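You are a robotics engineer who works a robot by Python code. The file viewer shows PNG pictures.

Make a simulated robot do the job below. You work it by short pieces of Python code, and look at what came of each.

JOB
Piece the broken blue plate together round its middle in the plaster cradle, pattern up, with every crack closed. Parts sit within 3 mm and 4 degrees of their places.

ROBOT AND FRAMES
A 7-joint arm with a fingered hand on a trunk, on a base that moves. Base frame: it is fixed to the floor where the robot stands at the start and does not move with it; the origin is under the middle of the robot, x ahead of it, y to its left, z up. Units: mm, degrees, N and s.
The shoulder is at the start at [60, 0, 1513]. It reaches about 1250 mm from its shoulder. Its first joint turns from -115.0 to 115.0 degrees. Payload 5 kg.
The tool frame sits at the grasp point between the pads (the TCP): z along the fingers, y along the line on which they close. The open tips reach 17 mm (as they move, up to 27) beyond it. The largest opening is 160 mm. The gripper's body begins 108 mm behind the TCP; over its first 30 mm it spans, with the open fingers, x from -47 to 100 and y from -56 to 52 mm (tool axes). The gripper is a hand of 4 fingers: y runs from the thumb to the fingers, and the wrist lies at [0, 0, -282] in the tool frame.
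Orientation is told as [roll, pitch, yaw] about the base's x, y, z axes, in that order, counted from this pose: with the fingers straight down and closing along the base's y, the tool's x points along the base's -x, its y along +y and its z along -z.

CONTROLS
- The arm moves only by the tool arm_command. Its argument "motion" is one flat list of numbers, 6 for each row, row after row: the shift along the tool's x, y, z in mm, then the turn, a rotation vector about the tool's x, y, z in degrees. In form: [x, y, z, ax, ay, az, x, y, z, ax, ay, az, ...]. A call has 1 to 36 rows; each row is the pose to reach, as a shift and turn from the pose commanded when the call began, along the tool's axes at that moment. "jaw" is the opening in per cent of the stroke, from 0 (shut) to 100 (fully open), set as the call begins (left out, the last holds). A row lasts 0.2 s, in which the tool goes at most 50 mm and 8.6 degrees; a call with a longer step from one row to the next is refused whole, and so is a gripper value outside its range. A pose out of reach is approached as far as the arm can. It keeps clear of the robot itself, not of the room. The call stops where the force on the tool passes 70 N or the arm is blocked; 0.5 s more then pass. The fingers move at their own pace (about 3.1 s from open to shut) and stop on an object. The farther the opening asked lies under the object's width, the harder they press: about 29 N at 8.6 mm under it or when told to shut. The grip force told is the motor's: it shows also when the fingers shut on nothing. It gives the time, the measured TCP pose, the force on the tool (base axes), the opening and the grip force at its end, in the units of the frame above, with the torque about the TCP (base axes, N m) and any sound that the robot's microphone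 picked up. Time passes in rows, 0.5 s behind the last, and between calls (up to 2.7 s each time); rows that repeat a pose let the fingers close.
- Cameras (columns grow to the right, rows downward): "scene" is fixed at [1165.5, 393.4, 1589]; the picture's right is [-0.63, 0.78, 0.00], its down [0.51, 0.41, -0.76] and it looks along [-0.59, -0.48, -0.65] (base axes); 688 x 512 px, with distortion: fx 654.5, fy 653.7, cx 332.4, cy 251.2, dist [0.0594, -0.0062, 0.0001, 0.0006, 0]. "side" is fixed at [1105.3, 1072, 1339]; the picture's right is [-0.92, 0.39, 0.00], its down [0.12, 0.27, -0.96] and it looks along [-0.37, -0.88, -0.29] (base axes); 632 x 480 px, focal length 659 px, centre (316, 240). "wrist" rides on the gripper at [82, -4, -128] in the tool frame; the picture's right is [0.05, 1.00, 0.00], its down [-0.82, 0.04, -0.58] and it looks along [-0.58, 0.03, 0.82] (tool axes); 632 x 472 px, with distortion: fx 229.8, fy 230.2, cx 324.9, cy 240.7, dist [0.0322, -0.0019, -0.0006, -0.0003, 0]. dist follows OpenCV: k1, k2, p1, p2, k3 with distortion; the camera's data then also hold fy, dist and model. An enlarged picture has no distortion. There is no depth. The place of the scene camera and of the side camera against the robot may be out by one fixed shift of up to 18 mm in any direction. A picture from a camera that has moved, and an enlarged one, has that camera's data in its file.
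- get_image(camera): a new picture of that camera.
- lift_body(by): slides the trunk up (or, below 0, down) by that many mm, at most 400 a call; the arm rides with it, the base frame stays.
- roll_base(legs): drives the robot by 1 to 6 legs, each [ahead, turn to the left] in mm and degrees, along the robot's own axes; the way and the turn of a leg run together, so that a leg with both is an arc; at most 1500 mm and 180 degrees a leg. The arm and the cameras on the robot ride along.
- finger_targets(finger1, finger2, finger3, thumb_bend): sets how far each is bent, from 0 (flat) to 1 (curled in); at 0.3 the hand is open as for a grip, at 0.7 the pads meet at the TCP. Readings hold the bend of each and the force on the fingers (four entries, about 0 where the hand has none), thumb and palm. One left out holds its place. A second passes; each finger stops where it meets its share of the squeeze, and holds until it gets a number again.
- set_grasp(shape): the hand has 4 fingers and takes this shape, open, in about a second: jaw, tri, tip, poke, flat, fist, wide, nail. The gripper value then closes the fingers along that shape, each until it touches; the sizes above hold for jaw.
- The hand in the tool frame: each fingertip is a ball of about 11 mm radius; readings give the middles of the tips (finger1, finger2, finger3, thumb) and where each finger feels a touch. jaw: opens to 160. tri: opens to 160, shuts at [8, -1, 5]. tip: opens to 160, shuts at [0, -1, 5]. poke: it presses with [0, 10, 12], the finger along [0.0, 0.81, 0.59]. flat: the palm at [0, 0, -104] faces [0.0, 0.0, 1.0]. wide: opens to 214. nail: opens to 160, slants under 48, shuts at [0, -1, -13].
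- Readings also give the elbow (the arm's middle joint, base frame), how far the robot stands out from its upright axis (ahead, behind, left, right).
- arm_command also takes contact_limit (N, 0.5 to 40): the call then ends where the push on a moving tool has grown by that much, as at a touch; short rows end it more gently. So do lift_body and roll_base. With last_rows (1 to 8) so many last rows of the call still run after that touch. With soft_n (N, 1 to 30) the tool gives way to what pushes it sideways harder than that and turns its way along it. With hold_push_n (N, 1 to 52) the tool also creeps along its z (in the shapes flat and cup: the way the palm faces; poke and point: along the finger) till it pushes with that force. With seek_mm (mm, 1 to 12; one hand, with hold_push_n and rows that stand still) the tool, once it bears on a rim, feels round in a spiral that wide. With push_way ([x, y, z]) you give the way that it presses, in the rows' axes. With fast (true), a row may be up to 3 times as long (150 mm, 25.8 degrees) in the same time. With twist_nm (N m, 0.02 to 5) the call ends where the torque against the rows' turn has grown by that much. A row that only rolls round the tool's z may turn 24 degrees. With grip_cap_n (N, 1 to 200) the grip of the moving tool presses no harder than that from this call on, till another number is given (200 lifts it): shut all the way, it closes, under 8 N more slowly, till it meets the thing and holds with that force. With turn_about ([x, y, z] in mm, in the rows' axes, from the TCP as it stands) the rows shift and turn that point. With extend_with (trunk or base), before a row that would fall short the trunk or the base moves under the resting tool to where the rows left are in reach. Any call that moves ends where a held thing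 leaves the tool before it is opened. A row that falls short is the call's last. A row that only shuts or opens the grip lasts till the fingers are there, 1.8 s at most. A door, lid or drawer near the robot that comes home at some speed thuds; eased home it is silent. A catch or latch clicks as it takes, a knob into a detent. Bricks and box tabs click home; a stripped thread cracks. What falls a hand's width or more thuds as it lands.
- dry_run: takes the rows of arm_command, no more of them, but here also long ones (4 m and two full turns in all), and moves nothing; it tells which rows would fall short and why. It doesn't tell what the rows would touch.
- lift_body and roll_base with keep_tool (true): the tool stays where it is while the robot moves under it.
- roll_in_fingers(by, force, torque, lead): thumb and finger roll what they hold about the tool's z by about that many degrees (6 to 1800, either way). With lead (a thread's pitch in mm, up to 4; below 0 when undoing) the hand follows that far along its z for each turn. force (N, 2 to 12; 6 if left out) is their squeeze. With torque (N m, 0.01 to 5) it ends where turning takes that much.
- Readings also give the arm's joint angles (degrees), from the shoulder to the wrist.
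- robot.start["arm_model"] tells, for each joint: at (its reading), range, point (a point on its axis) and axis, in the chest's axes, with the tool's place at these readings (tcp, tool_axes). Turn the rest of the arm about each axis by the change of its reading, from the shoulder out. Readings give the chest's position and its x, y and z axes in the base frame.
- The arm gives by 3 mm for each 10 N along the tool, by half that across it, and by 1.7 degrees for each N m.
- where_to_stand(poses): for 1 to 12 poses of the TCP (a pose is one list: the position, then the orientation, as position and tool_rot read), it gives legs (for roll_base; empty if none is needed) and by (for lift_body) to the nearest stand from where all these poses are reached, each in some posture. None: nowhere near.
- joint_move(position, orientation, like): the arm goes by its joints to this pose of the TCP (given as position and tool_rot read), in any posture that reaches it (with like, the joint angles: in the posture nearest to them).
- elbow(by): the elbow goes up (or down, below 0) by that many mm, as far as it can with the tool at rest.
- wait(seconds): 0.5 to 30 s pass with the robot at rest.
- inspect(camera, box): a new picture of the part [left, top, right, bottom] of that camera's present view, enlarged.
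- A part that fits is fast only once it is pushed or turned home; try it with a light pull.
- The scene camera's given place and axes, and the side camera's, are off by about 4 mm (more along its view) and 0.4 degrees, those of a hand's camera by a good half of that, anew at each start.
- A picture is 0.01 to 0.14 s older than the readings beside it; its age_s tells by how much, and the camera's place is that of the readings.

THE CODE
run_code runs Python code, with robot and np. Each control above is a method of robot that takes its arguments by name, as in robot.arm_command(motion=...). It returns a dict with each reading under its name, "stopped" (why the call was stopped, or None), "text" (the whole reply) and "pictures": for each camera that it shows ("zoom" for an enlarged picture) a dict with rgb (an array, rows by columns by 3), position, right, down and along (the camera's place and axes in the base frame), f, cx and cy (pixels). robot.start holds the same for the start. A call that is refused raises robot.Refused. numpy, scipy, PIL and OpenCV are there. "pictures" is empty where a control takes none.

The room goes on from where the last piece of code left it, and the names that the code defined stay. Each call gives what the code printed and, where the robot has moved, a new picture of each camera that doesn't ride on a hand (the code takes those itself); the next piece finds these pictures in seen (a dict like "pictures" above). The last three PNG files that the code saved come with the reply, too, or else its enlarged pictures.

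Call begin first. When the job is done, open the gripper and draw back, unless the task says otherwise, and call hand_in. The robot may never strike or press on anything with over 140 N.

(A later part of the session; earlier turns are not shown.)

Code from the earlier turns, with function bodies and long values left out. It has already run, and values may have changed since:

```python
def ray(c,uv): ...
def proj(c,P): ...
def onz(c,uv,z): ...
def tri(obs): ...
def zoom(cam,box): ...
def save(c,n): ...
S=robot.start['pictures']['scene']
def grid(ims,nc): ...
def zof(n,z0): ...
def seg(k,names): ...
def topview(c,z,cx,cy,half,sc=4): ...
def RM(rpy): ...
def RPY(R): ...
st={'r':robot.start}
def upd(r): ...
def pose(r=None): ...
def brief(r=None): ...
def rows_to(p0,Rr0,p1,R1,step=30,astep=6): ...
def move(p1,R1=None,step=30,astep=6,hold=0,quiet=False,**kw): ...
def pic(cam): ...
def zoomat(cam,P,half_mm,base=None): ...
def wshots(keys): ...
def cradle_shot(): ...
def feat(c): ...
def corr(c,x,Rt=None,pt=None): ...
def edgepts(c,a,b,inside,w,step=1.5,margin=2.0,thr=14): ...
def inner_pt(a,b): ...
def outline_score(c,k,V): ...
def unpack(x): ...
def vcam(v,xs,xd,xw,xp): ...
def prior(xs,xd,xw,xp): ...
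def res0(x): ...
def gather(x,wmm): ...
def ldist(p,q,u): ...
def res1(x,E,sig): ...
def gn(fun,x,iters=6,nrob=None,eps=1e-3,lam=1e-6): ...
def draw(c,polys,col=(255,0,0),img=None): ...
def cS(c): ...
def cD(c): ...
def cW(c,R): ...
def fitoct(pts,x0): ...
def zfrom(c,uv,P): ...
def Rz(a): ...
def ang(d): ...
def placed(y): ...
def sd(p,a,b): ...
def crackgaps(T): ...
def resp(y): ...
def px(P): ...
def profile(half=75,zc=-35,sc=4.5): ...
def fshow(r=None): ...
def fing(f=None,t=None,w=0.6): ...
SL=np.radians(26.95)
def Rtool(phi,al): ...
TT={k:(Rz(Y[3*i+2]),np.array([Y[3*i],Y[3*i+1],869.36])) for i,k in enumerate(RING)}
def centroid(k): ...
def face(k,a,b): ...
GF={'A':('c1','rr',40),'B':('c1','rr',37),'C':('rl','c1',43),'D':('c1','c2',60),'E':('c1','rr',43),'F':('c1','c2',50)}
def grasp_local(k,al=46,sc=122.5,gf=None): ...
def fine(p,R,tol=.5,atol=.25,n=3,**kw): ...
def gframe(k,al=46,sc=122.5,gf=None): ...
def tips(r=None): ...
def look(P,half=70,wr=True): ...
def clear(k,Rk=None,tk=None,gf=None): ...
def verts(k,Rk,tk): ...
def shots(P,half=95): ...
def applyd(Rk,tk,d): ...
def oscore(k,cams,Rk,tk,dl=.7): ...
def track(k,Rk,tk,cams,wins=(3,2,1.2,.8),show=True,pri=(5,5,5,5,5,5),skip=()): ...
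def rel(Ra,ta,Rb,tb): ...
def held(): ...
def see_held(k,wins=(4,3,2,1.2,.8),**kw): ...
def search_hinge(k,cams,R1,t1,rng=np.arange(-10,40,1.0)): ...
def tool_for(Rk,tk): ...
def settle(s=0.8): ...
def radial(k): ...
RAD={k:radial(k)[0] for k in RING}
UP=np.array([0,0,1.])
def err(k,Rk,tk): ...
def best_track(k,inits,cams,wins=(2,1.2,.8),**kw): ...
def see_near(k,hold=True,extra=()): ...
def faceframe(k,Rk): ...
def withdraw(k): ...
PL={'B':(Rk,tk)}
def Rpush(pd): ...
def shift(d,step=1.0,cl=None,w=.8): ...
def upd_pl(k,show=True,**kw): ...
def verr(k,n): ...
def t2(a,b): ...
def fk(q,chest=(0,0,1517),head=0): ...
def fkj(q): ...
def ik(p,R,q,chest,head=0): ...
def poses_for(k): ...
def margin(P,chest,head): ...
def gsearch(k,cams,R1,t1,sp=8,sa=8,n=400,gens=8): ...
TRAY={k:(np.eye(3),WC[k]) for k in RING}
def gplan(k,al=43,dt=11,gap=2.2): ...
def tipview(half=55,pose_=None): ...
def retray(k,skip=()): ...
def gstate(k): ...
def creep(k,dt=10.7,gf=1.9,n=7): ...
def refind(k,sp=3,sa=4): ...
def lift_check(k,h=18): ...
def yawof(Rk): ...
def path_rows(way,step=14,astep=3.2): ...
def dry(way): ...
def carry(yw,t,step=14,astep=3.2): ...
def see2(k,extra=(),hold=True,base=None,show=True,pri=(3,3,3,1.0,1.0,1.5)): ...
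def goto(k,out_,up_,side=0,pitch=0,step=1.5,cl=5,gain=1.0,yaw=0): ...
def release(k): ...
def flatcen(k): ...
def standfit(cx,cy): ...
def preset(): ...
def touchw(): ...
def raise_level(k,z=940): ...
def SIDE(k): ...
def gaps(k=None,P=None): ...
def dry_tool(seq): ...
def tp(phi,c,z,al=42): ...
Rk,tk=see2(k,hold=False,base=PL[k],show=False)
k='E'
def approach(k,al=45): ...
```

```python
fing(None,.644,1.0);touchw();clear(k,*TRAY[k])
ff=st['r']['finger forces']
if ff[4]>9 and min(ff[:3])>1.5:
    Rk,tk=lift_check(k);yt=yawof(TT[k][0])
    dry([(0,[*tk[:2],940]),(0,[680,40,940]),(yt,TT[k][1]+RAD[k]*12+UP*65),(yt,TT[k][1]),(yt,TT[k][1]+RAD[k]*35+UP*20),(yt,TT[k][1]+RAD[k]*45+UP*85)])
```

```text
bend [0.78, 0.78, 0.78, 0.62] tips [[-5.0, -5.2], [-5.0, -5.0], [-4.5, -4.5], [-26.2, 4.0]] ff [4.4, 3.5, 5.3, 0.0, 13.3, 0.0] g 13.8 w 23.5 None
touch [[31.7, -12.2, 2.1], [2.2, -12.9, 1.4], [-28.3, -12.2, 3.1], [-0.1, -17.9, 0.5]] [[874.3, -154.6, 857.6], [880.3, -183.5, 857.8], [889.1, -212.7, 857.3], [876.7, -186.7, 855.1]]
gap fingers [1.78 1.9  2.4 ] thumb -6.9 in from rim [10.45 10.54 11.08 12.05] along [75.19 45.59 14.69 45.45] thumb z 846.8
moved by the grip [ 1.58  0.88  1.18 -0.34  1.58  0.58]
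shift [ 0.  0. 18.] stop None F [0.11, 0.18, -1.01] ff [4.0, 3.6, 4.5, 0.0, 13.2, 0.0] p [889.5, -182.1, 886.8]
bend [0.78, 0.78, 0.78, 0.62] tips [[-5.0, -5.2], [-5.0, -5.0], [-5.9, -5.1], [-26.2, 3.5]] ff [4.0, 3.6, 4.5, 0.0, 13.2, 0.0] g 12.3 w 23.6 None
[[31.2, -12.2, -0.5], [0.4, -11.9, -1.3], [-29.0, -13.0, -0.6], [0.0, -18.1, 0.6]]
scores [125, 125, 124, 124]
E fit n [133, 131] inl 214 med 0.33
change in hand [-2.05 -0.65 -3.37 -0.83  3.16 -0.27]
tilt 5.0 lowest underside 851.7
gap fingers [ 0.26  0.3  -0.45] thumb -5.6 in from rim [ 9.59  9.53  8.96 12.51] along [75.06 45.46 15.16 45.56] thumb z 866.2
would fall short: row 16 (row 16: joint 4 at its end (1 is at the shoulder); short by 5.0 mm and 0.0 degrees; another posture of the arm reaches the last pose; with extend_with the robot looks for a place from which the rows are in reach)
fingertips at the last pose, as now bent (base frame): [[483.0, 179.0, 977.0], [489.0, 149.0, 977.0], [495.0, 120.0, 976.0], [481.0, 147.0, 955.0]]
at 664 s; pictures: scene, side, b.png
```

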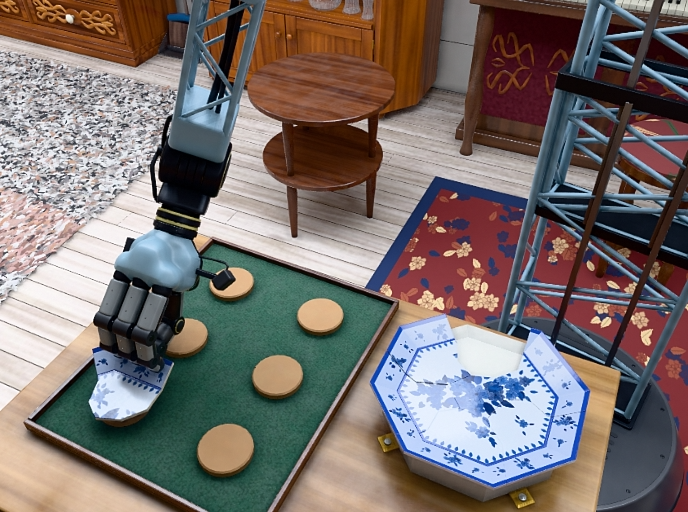

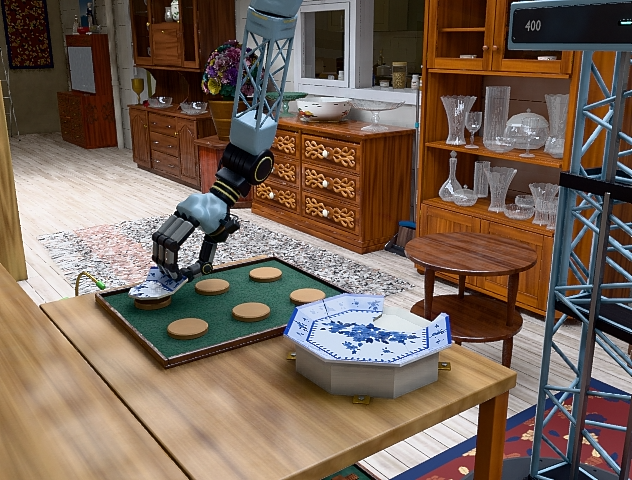

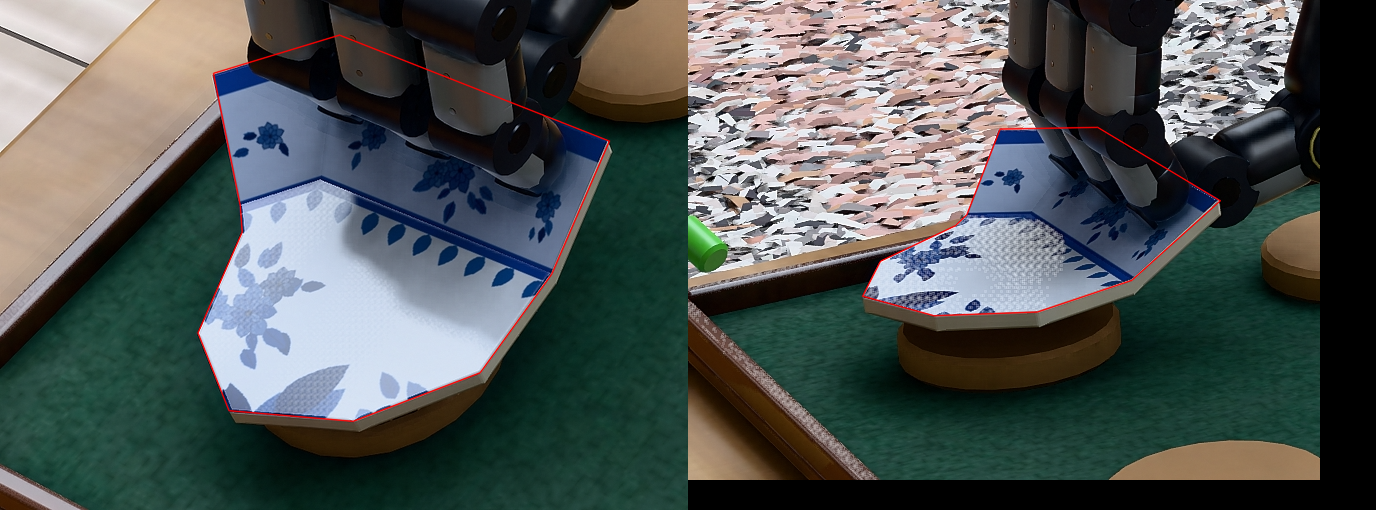

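```python
Rk,tk=raise_level(k,940)
carry(0,[740,-20,940])
r=upd(robot.lift_body(by=95,keep_tool=True));brief();settle();fshow()
Rk,tk=see_held(k,wins=(3,2,1.2,.8),show=False)
dry([(0,[680,40,940]),(yt,TT[k][1]+RAD[k]*12+UP*65),(yt,TT[k][1]),(yt,TT[k][1]+RAD[k]*35+UP*20),(yt,TT[k][1]+RAD[k]*45+UP*85)])
```

```text
shift [ 0.  0. 30.] stop None F None ff [4.1, 3.6, 4.5, 0.1, 13.1, 0.1] p [889.4, -182.9, 916.3]
t 667.1 p [886.8, -183.8, 963.7] rot [48.5, -0.2, -76.7] F [0.1, 0.3, -1.1] T [-0.01, 0.02, 0.0] w 23.6 g 12.9 stop None q [31.5, 76.4, -15.7, 90.5, -60.3, -52.7, 25.6]
E fit n [133, 131] inl 193 med 0.32
change in hand [ 0.95  0.31 -0.54  0.1   0.19 -0.09]  tilt [0.19 0.41 0.23]
gap fingers [ 0.05  0.18 -0.48] thumb -5.5 in from rim [ 8.43  8.38  7.82 11.42] along [74.98 45.38 15.08 45.41] thumb z 941.8
bend [0.78, 0.78, 0.78, 0.62] tips [[-5.0, -5.2], [-5.0, -5.0], [-5.9, -5.1], [-26.2, 3.5]] ff [4.1, 3.6, 4.5, 0.1, 13.3, 0.1] g 12.7 w 23.6 None
t 673.3 p [710.3, -18.7, 961.4] rot [49.2, -0.3, -76.7] F [0.2, -0.5, -1.0] T [0.01, 0.04, 0.01] w 23.6 g 12.8 stop None q [27.5, 74.4, -13.5, 122.8, -42.3, -70.2, -2.3]
bend [0.78, 0.78, 0.78, 0.62] tips [[-5.0, -5.2], [-5.0, -5.0], [-5.9, -5.1], [-26.2, 3.5]] ff [4.1, 3.7, 4.5, 0.1, 13.3, 0.0] g 12.8 w 23.6 None
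t 675.2 p [710.2, -18.6, 961.9] rot [49.2, -0.3, -76.7] F [-0.7, -0.6, -0.9] T [0.01, 0.03, -0.02] w 23.6 g 12.9 stop None q [28.2, 85.2, -12.0, 113.1, -39.9, -70.8, -3.4]
bend [0.78, 0.78, 0.78, 0.62] tips [[-5.0, -5.2], [-5.0, -5.0], [-5.9, -5.1], [-26.2, 3.5]] ff [4.0, 3.6, 4.5, 0.0, 13.3, 0.0] g 12.5 w 23.6 None
change in hand [-0.52 -0.92  0.75 -0.2   0.42  0.2 ]  tilt [0.4  0.12 0.1 ]
every row is in reach
fingertips at the last pose, as now bent (base frame): [[481.0, 179.0, 975.0], [488.0, 150.0, 975.0], [494.0, 120.0, 975.0], [480.0, 148.0, 953.0]]
at 676 s; pictures: scene, side, b.png
```

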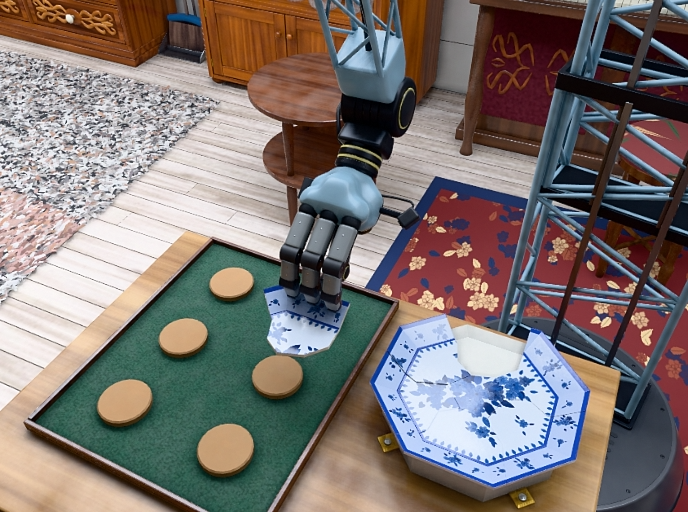

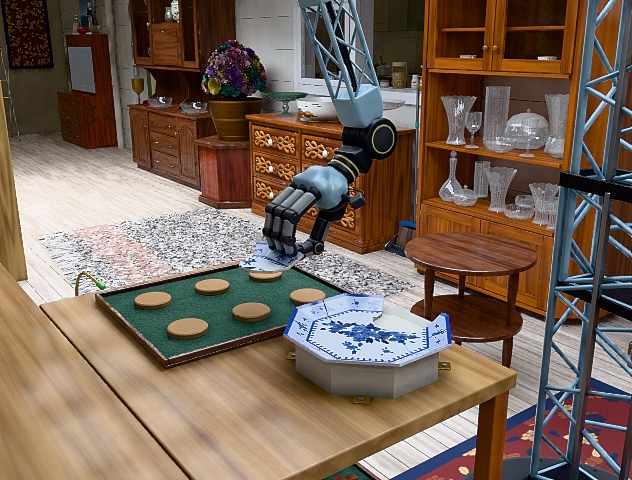

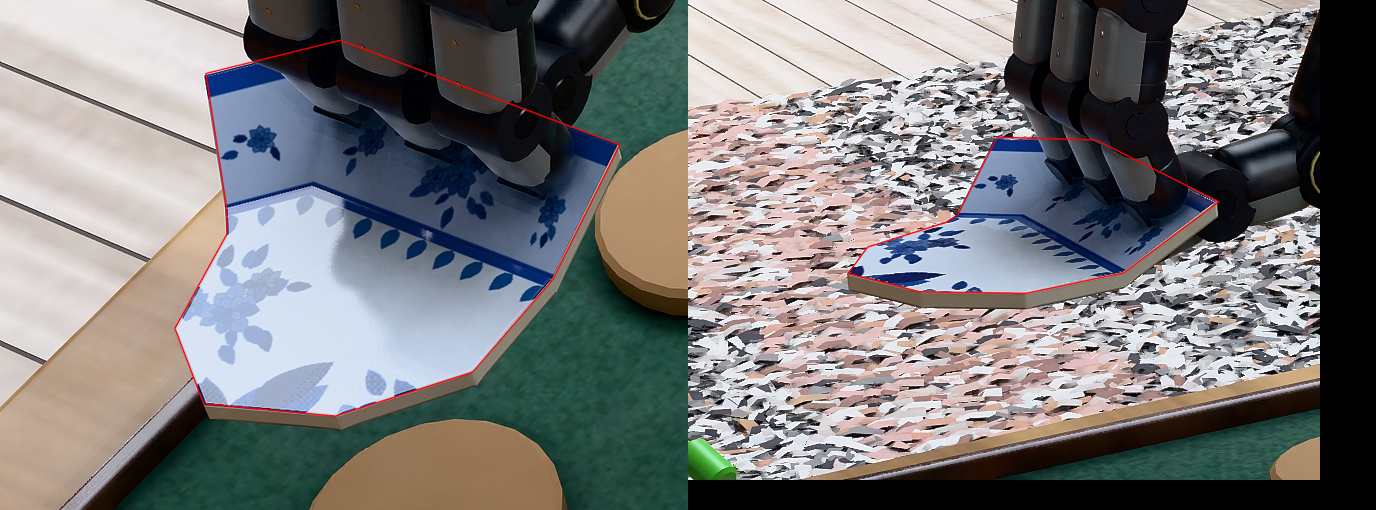

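```python
print(k,yt,TT[k][1],RAD[k])
print(pose())
```

```text
E 0.05512587642110619 [568.23 167.82 869.36] [-0.92 -0.38  0.  ]
(array([710. , -18.8, 962.1]), array([[-0.23,  0.63,  0.74],
       [ 0.97,  0.15,  0.17],
       [-0.01,  0.76, -0.65]]))
at 676 s; pictures: none, as the robot has not moved
```

```python
carry(0,np.array([680,40,940.]))
carry(yt,TT[k][1]+RAD[k]*12+UP*65)
Rk,tk=see_held(k,wins=(3,2,1.2,.8),pri=(3,3,3,1,1,1.5));err(k,Rk,tk)
```

```text
t 678.1 p [647.6, 39.2, 961.7] rot [49.2, -0.7, -76.9] F [0.5, 0.8, -1.6] T [-0.01, 0.03, 0.02] w 23.6 g 12.8 stop None q [27.2, 87.9, -9.8, 121.4, -34.9, -78.6, -11.3]
bend [0.78, 0.78, 0.78, 0.62] tips [[-5.0, -5.2], [-5.0, -5.0], [-5.9, -5.1], [-26.2, 3.5]] ff [4.0, 3.7, 4.5, 0.0, 13.3, 0.0] g 12.8 w 23.6 None
t 681.0 p [524.1, 165.8, 956.6] rot [49.4, -0.4, -77.1] F [-0.2, 0.5, -0.9] T [0.0, 0.05, 0.0] w 23.6 g 12.5 stop None q [24.9, 100.3, -2.9, 131.8, -27.4, -96.5, -25.5]
bend [0.78, 0.78, 0.78, 0.62] tips [[-5.0, -5.2], [-5.8, -5.1], [-5.9, -5.1], [-26.2, 3.5]] ff [4.1, 3.7, 4.5, 0.0, 13.4, 0.0] g 12.5 w 23.6 None
E fit n [144, 133] inl 237 med 0.36
change in hand [ 0.66 -0.39 -0.17  0.27  0.33 -0.13]  tilt [-0.13  0.23  0.31]
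E error: out 11.16 side -1.63 up 64.62 | yaw -0.18 roll(about out) -0.38 pitch(about side,+=rim down) -0.10 | worst vertex 66.03
at 681 s; pictures: scene, side, b.png
```

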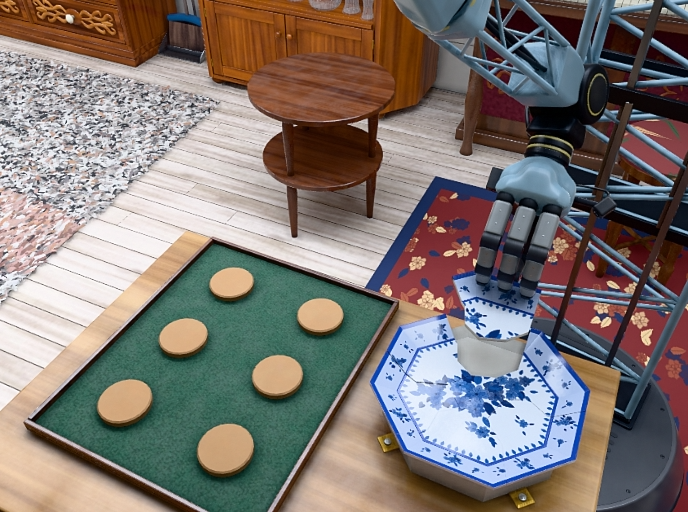

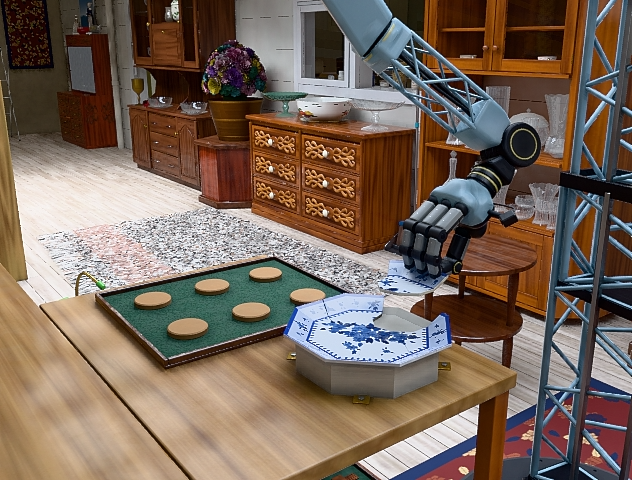

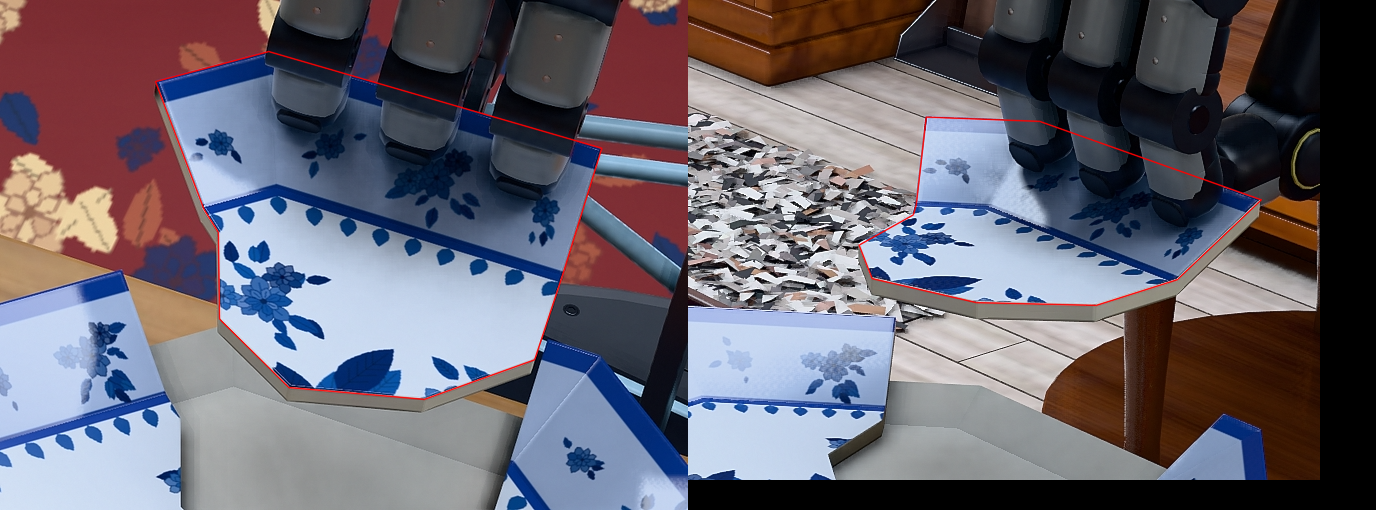

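```python
carry(yt,TT[k][1]+RAD[k]*12+UP*28,step=5);settle()
Rk,tk=see_held(k,wins=(3,2,1.2,.8),pri=(3,3,3,1,1,1.5));err(k,Rk,tk)
for out in (11,7,4,2.2,1,0):
    print('out',out);gaps(k,(TT[k][0],TT[k][1]+RAD[k]*out))
```

```text
t 682.9 p [525.9, 161.3, 920.3] rot [49.6, -0.6, -77.1] F [-0.2, -0.7, -1.2] T [-0.04, 0.04, -0.02] w 23.6 g 12.9 stop None q [25.1, 103.4, -3.1, 126.8, -27.6, -94.9, -24.5]
bend [0.78, 0.78, 0.78, 0.62] tips [[-5.0, -5.2], [-5.8, -5.1], [-5.9, -5.1], [-26.2, 3.5]] ff [4.0, 3.7, 4.5, 0.0, 13.3, 0.0] g 12.9 w 23.6 None
E fit n [146, 131] inl 222 med 0.30
change in hand [-0.2   0.54 -0.37 -0.15  0.16  0.  ]  tilt [-0.02  0.19  0.2 ]
E error: out 11.10 side 2.37 up 28.36 | yaw -0.08 roll(about out) -0.26 pitch(about side,+=rim down) -0.10 | worst vertex 30.84
out 11
   gap BE [7.6 7.5 1.2 1.1 5.6 5.4]
   gap ED [8.7 8.7 1.7 1.8 1.8 1.7]
   gap EM [11.3 11.2]
out 7
   gap BE [4.7 4.5 0.6 0.5 3.4 3.2]
   gap ED [5.6 5.6 1.1 1.2 1.2 1.1]
   gap EM [7.4 7.3]
out 4
   gap BE [2.5 2.4 0.2 0.1 1.7 1.5]
   gap ED [3.3 3.3 0.7 0.7 0.7 0.6]
   gap EM [4.4 4.3]
out 2.2
   gap BE [ 1.2  1.  -0.1 -0.2  0.7  0.5]
   gap ED [1.9 1.9 0.4 0.4 0.4 0.4]
   gap EM [2.7 2.5]
out 1
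   gap BE [ 0.3  0.2 -0.3 -0.4  0.  -0.2]
   gap ED [1.  1.  0.2 0.3 0.3 0.2]
   gap EM [1.5 1.3]
out 0
   gap BE [-0.4 -0.6 -0.4 -0.5 -0.5 -0.7]
   gap ED [0.2 0.2 0.1 0.1 0.1 0. ]
   gap EM [0.5 0.4]
at 684 s; pictures: scene, side, b.png
```

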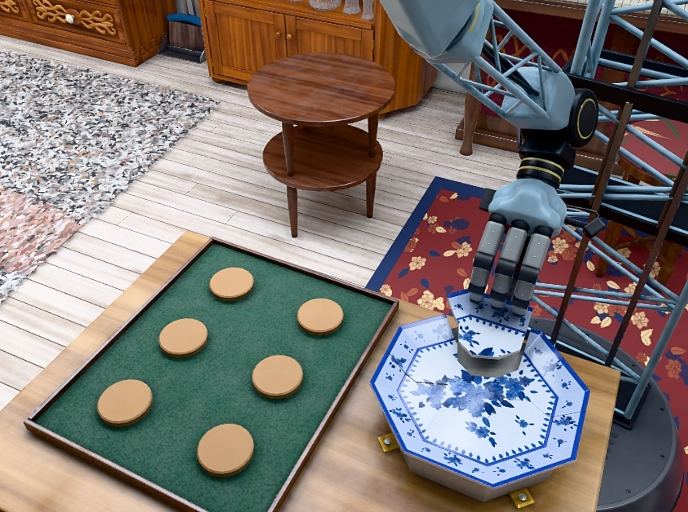

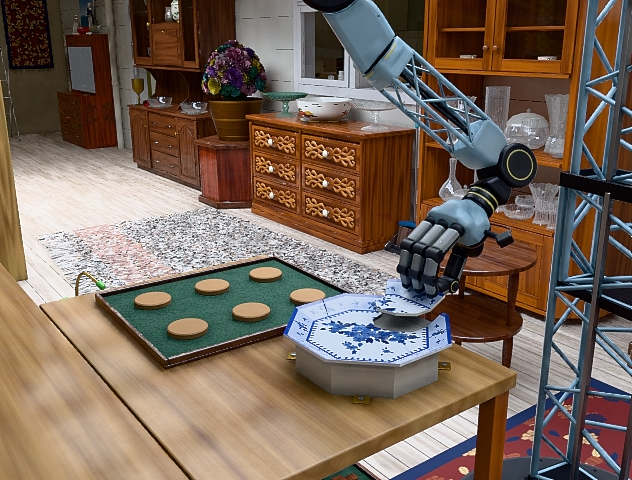

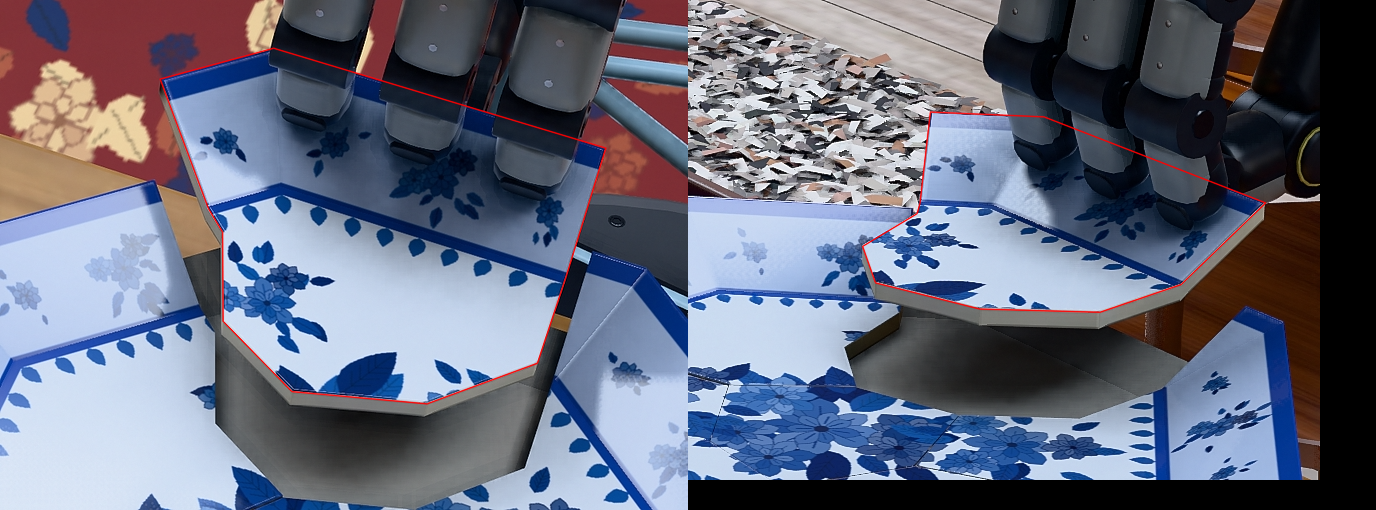

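```python
Rk,tk=goto(k,11,16,side=-.3,step=2);gaps(k,(Rk,tk))
```

```text
stop None meanF [-0.09, 0.22, -1.14] ff [4.1, 3.7, 4.5, 0.1, 13.5, 0.1] thumb [0.6, -26.2, 3.5]
E fit n [147, 129] inl 213 med 0.38
scores [104, 103, 103, 103, 103, 103, 103, 26]
E error: out 11.01 side -1.78 up 15.97 | yaw -0.25 roll(about out) -0.54 pitch(about side,+=rim down) -0.03 | worst vertex 19.83
   gap BE [8.7 8.7 2.9 2.9 7.2 7. ]
   gap ED [ 7.7  7.5  0.1 -0.  -0.1 -0.2]
   gap EM [11.1 10.9]
at 686 s; pictures: scene, side, b.png
```

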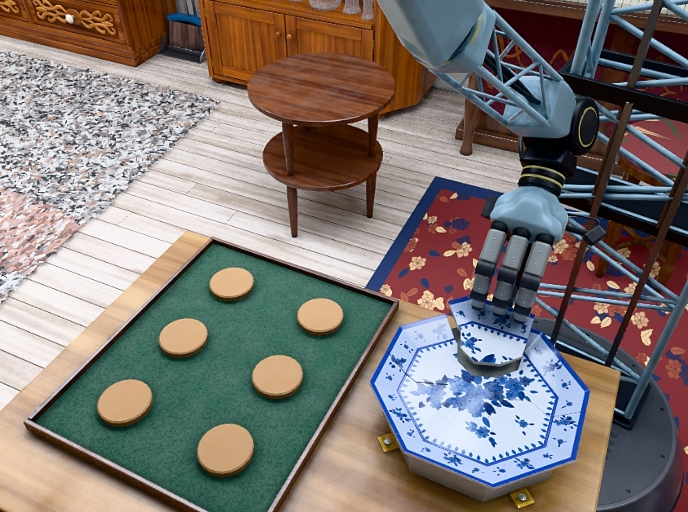

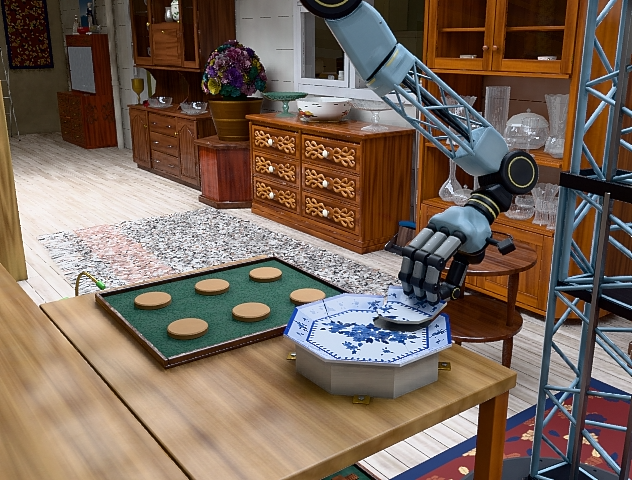

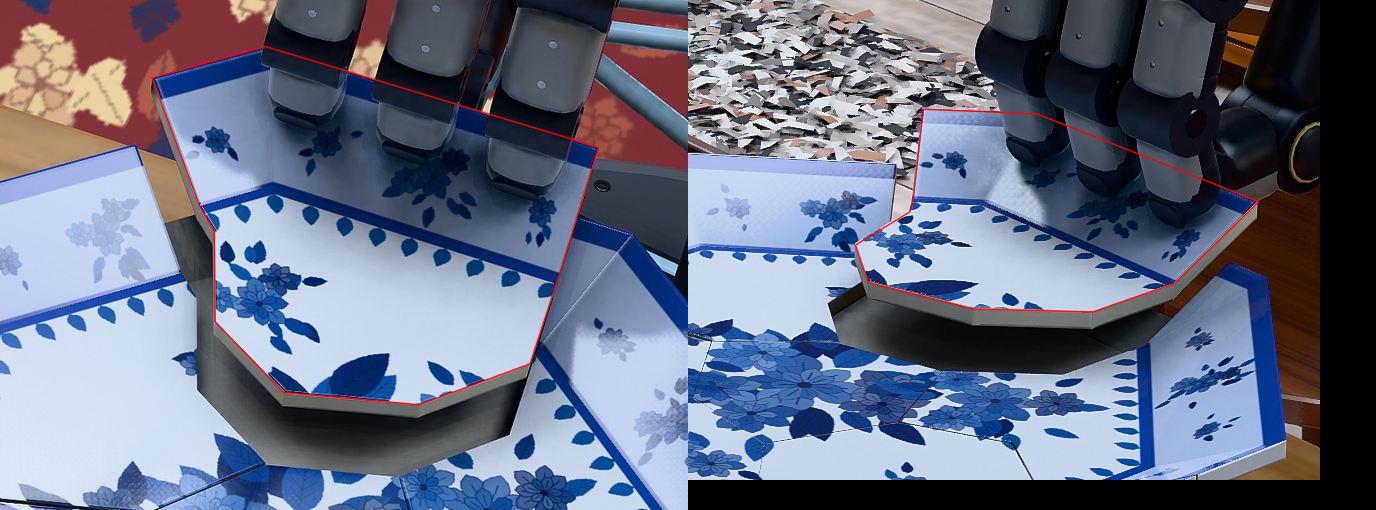

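```python
shift(SIDE(k)*1.3-UP*3,step=1,cl=5);Rk,tk=see2(k);gaps(k,(Rk,tk))
```

```text
shift [ 0.5 -1.2 -3. ] stop None F [-0.08, -0.11, -0.81] ff [4.1, 3.7, 4.5, 0.0, 13.4, 0.0] p [523.7, 166.8, 904.9]
E fit n [146, 128] inl 210 med 0.37
scores [113, 113, 113, 113, 81, 81, 76]
E error: out 11.86 side -1.15 up 13.06 | yaw -0.19 roll(about out) -0.43 pitch(about side,+=rim down) -0.07 | worst vertex 17.92
   gap BE [9.  8.9 2.4 2.4 7.1 6.9]
   gap ED [8.7 8.6 0.8 0.7 0.7 0.6]
   gap EM [12.1 11.8]
at 688 s; pictures: scene, side, b.png
```

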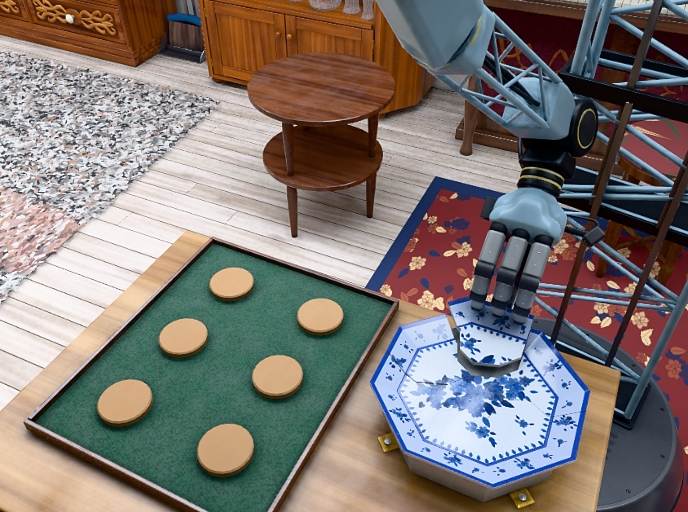

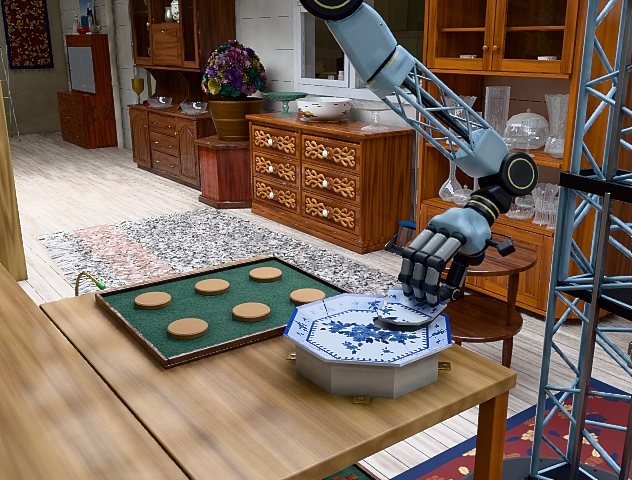

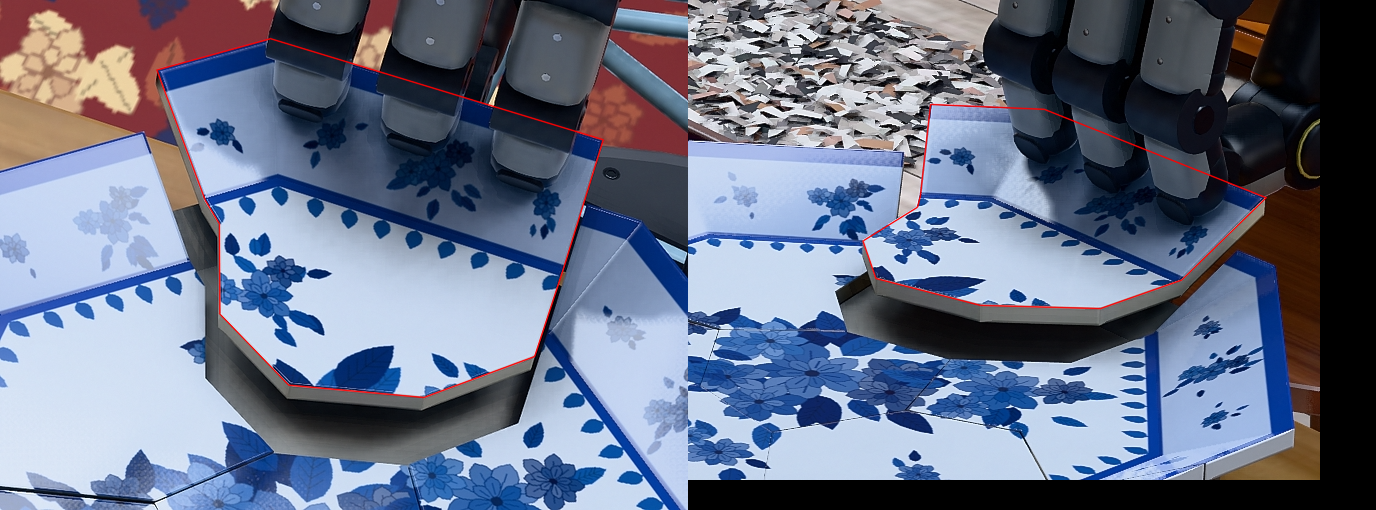

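```python
shift(SIDE(k)*.8-UP*4-RAD[k]*1.8,step=1,cl=5);Rk,tk=see2(k);gaps(k,(Rk,tk))
```

```text
shift [ 2.  -0.1 -4. ] stop None F [-0.15, 0.29, -1.22] ff [4.2, 3.6, 4.5, 0.0, 13.3, 0.1] p [525.6, 164.9, 900.2]
E fit n [146, 126] inl 218 med 0.39
scores [118, 118, 118, 118, 118, 118, 118]
E error: out 10.08 side -0.05 up 9.50 | yaw -0.12 roll(about out) -0.30 pitch(about side,+=rim down) -0.15 | worst vertex 14.03
   gap BE [6.9 6.8 1.1 1.  5.2 5. ]
   gap ED [8.  7.9 1.6 1.6 1.5 1.5]
   gap EM [10.5 10.3]
at 691 s; pictures: scene, side, b.png
```

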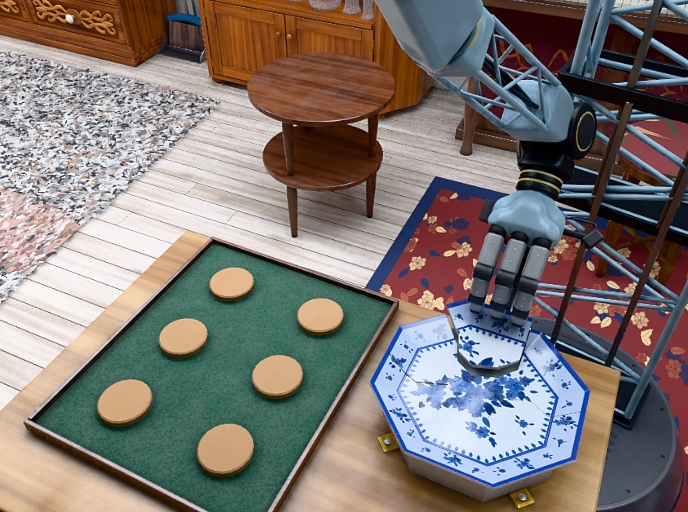

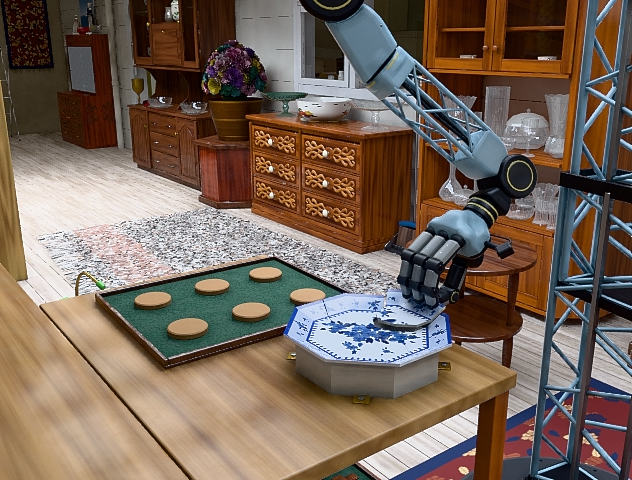

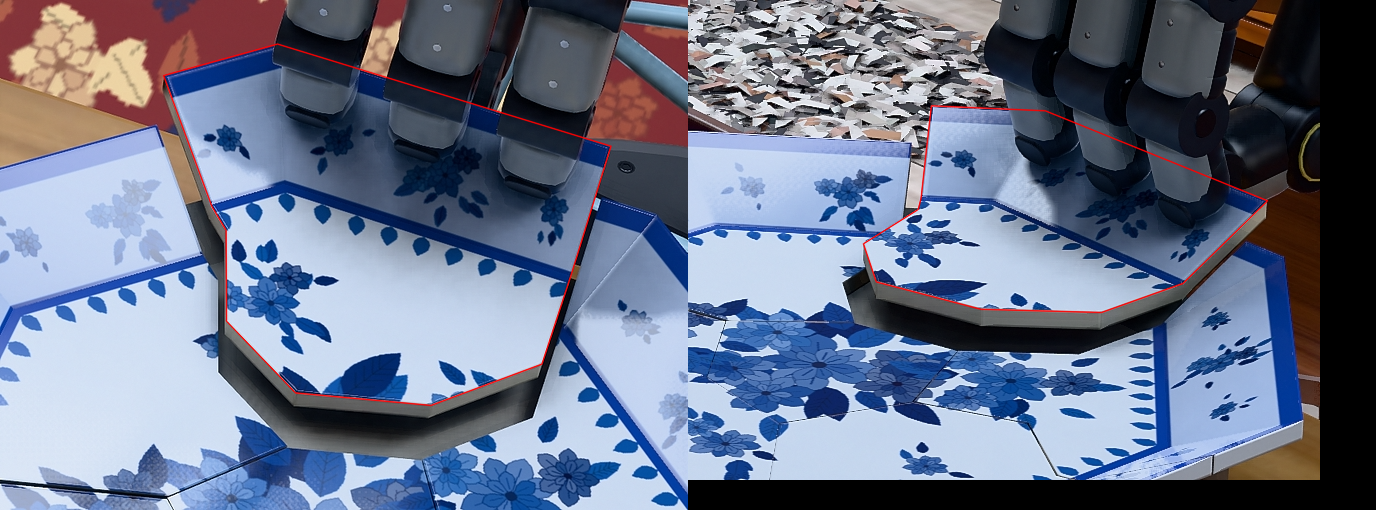

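```python
shift(-SIDE(k)*.2-UP*3.5-RAD[k]*2.5,step=1,cl=5);Rk,tk=see2(k);gaps(k,(Rk,tk))
```

```text
shift [ 2.2  1.1 -3.5] stop None F [0.32, -0.25, -0.71] ff [4.1, 3.7, 4.4, 0.0, 13.4, 0.0] p [528.1, 164.3, 897.8]
E fit n [146, 128] inl 228 med 0.36
scores [128, 128, 127, 127, 127, 127, 86]
E error: out 6.99 side 0.56 up 6.03 | yaw -0.15 roll(about out) -0.34 pitch(about side,+=rim down) -0.06 | worst vertex 9.38
   gap BE [ 4.2  4.2 -0.  -0.   3.   2.8]
   gap ED [6.  5.9 1.7 1.7 1.7 1.6]
   gap EM [7.5 7.3]
at 693 s; pictures: scene, side, b.png
```

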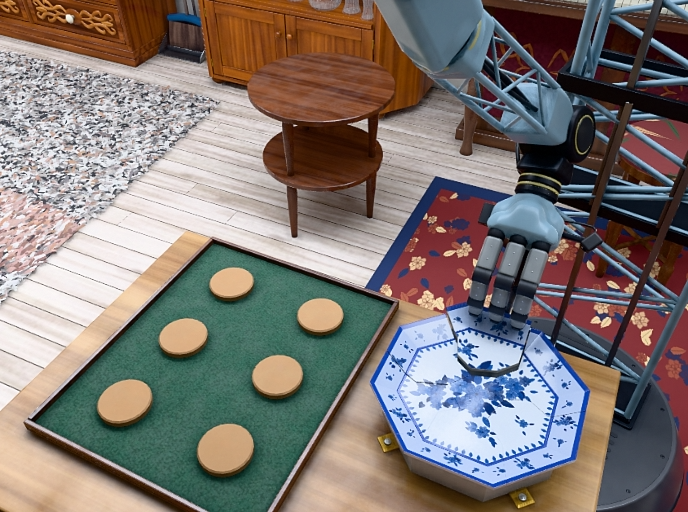

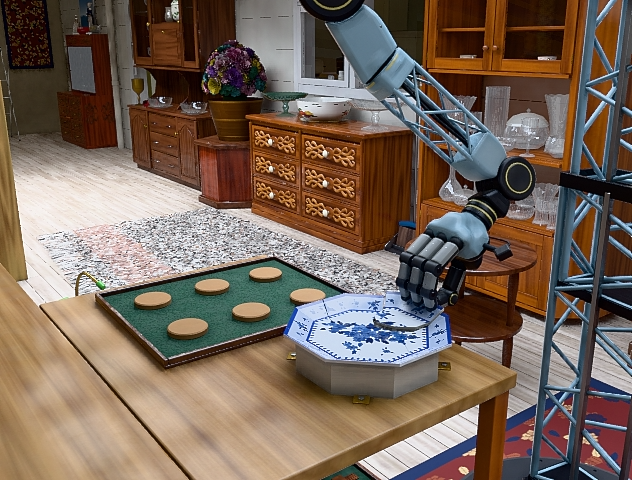

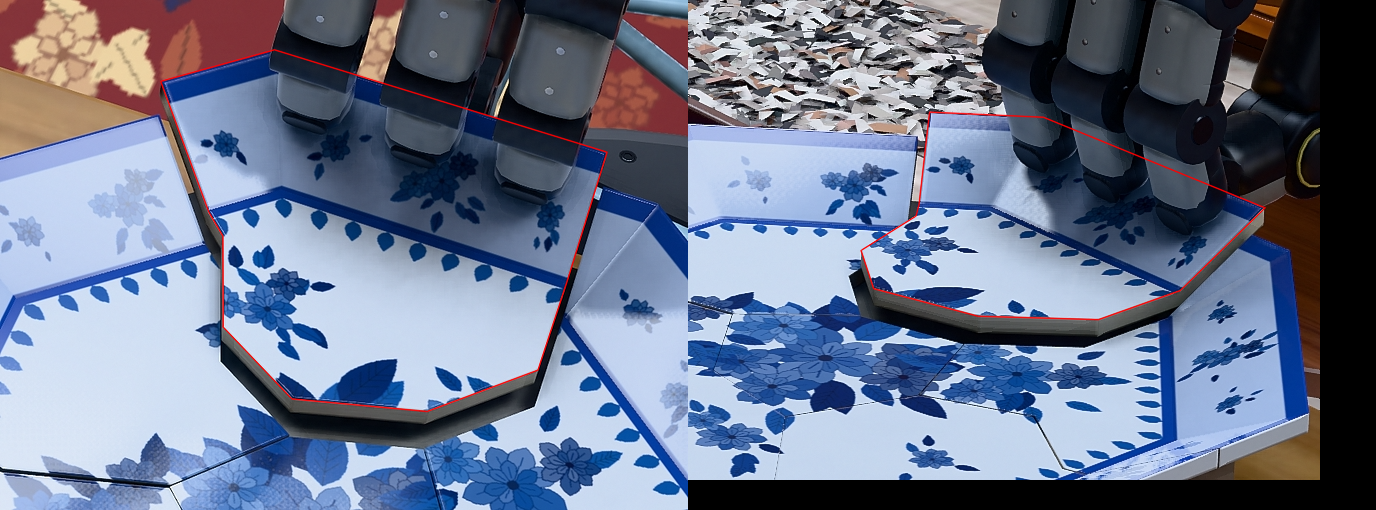

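```python
shift(-SIDE(k)*.9-UP*.3,step=.5,cl=5);Rk,tk=see2(k,show=False);gaps(k,(Rk,tk))
```

```text
shift [-0.3  0.8 -0.3] stop None F [0.18, 0.15, -1.1] ff [4.1, 3.7, 4.4, 0.0, 13.4, 0.0] p [528.8, 168.3, 896.9]
scores [120, 119, 119, 119, 63, 49, 49]
E error: out 6.25 side -1.04 up 5.50 | yaw -0.12 roll(about out) -0.30 pitch(about side,+=rim down) -0.07 | worst vertex 8.54
   gap BE [4.8 4.7 1.5 1.5 3.9 3.7]
   gap ED [ 4.4  4.4  0.   0.  -0.  -0.1]
   gap EM [6.5 6.3]
at 694 s; pictures: scene, side, 1113_zoom.png, 1114_zoom.png
```

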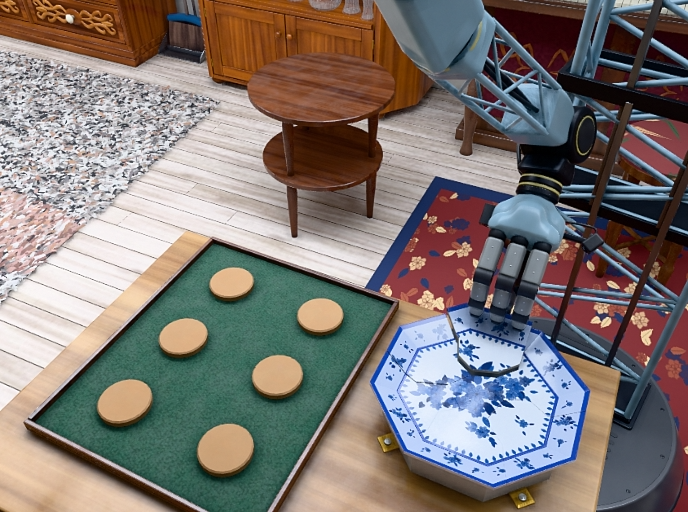

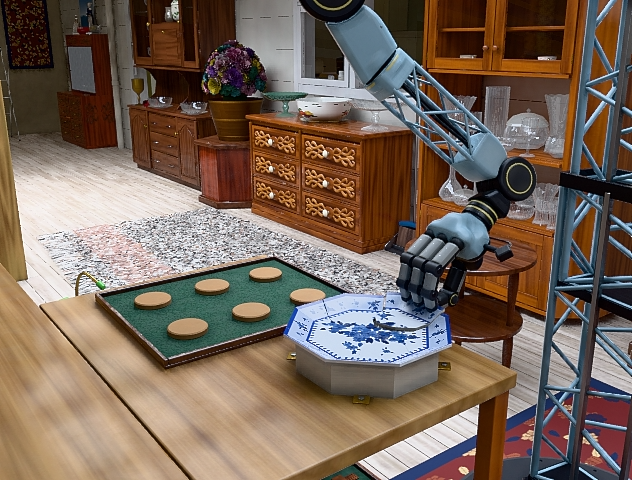

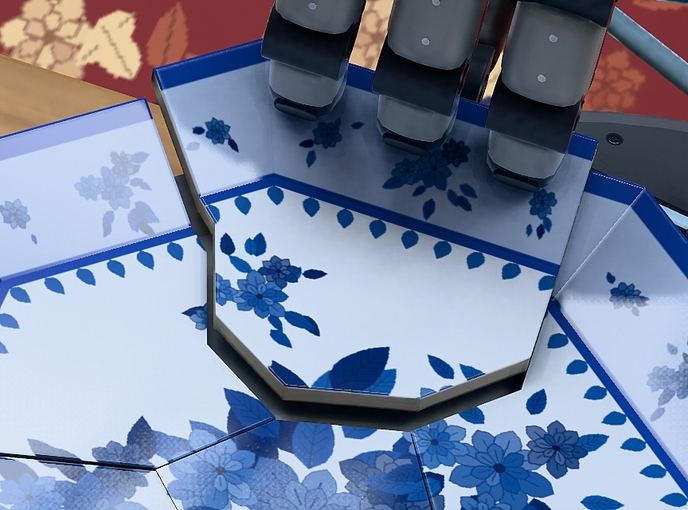

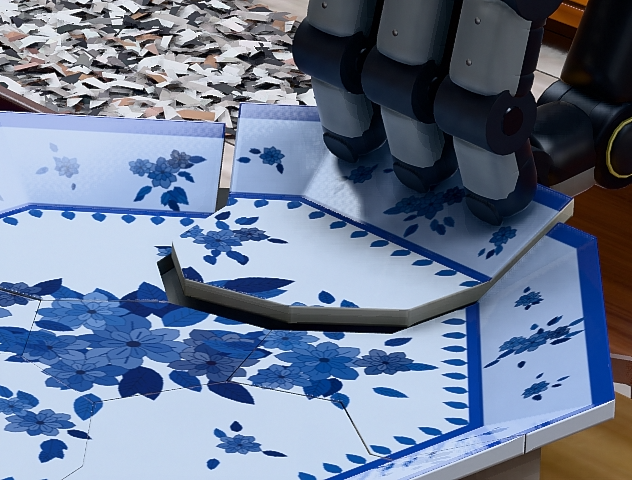

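```python
shift(SIDE(k)*.6-UP*1.3-RAD[k]*.3,step=.5,cl=4);Rk,tk=see2(k,show=True);gaps(k,(Rk,tk))
```

```text
shift [ 0.5 -0.4 -1.3] stop None F [0.02, 0.19, -1.15] ff [4.2, 3.6, 4.6, 0.0, 13.5, 0.0] p [528.9, 166.6, 895.3]
E fit n [145, 127] inl 231 med 0.33
scores [137, 137, 137, 137, 137, 137, 137]
E error: out 6.56 side 0.29 up 4.06 | yaw -0.11 roll(about out) -0.30 pitch(about side,+=rim down) -0.06 | worst vertex 7.81
   gap BE [4.1 4.  0.2 0.2 2.9 2.7]
   gap ED [5.5 5.4 1.4 1.4 1.3 1.3]
   gap EM [7.1 6.8]
at 696 s; pictures: scene, side, b.png
```

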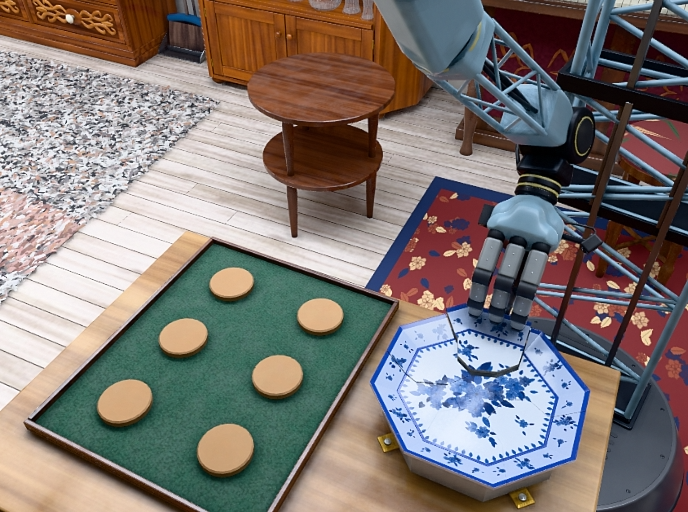

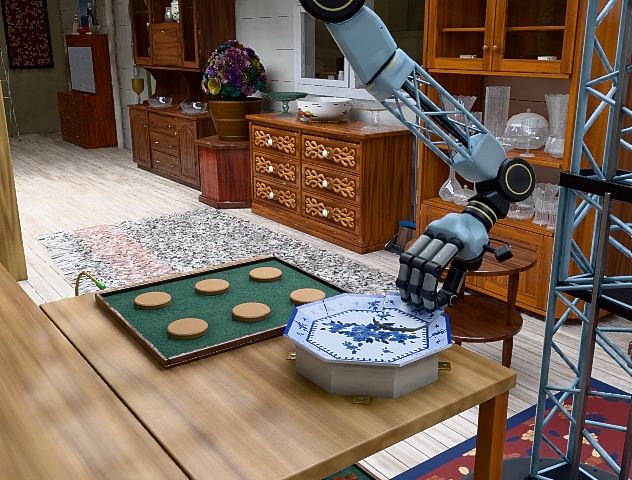

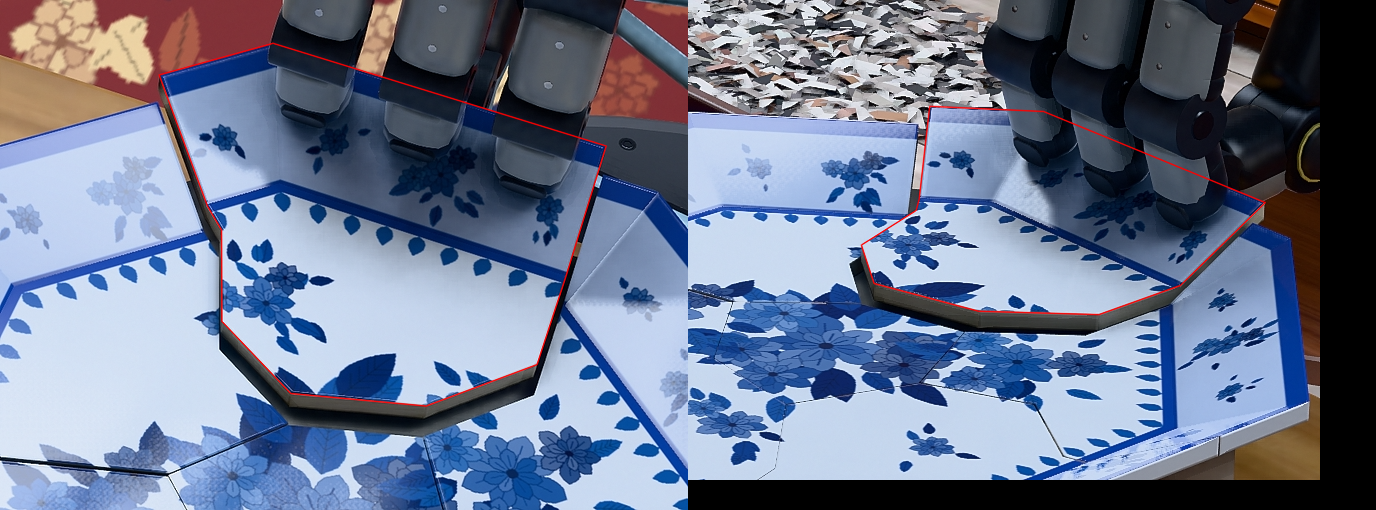

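```python
shift(-SIDE(k)*.15-UP*1.3-RAD[k]*2.2,step=.5,cl=4);Rk,tk=see2(k,show=True);upd_pl('B',show=False);gaps(k,(Rk,tk))
```

```text
shift [ 2.   1.  -1.3] stop None F [-0.5, -0.03, -0.95] ff [1.1, 1.0, 1.6, 0.0, 3.9, 0.0] p [531.9, 167.3, 893.4]
E fit n [146, 133] inl 211 med 0.39
scores [132, 132, 132, 132, 132, 121, 66]
E error: out 2.46 side -0.74 up 1.07 | yaw 0.13 roll(about out) -0.50 pitch(about side,+=rim down) -1.17 | worst vertex 3.38
B error: out -0.09 side -0.09 up 0.18 | yaw -0.00 roll(about out) 0.12 pitch(about side,+=rim down) -0.02 | worst vertex 0.34
   gap BE [2.7 2.6 1.4 1.3 2.3 1.8]
   gap ED [ 1.6  1.7 -0.3 -0.2 -0.2 -0.1]
   gap EM [2.8 2.7]
at 699 s; pictures: scene, side, b.png
```

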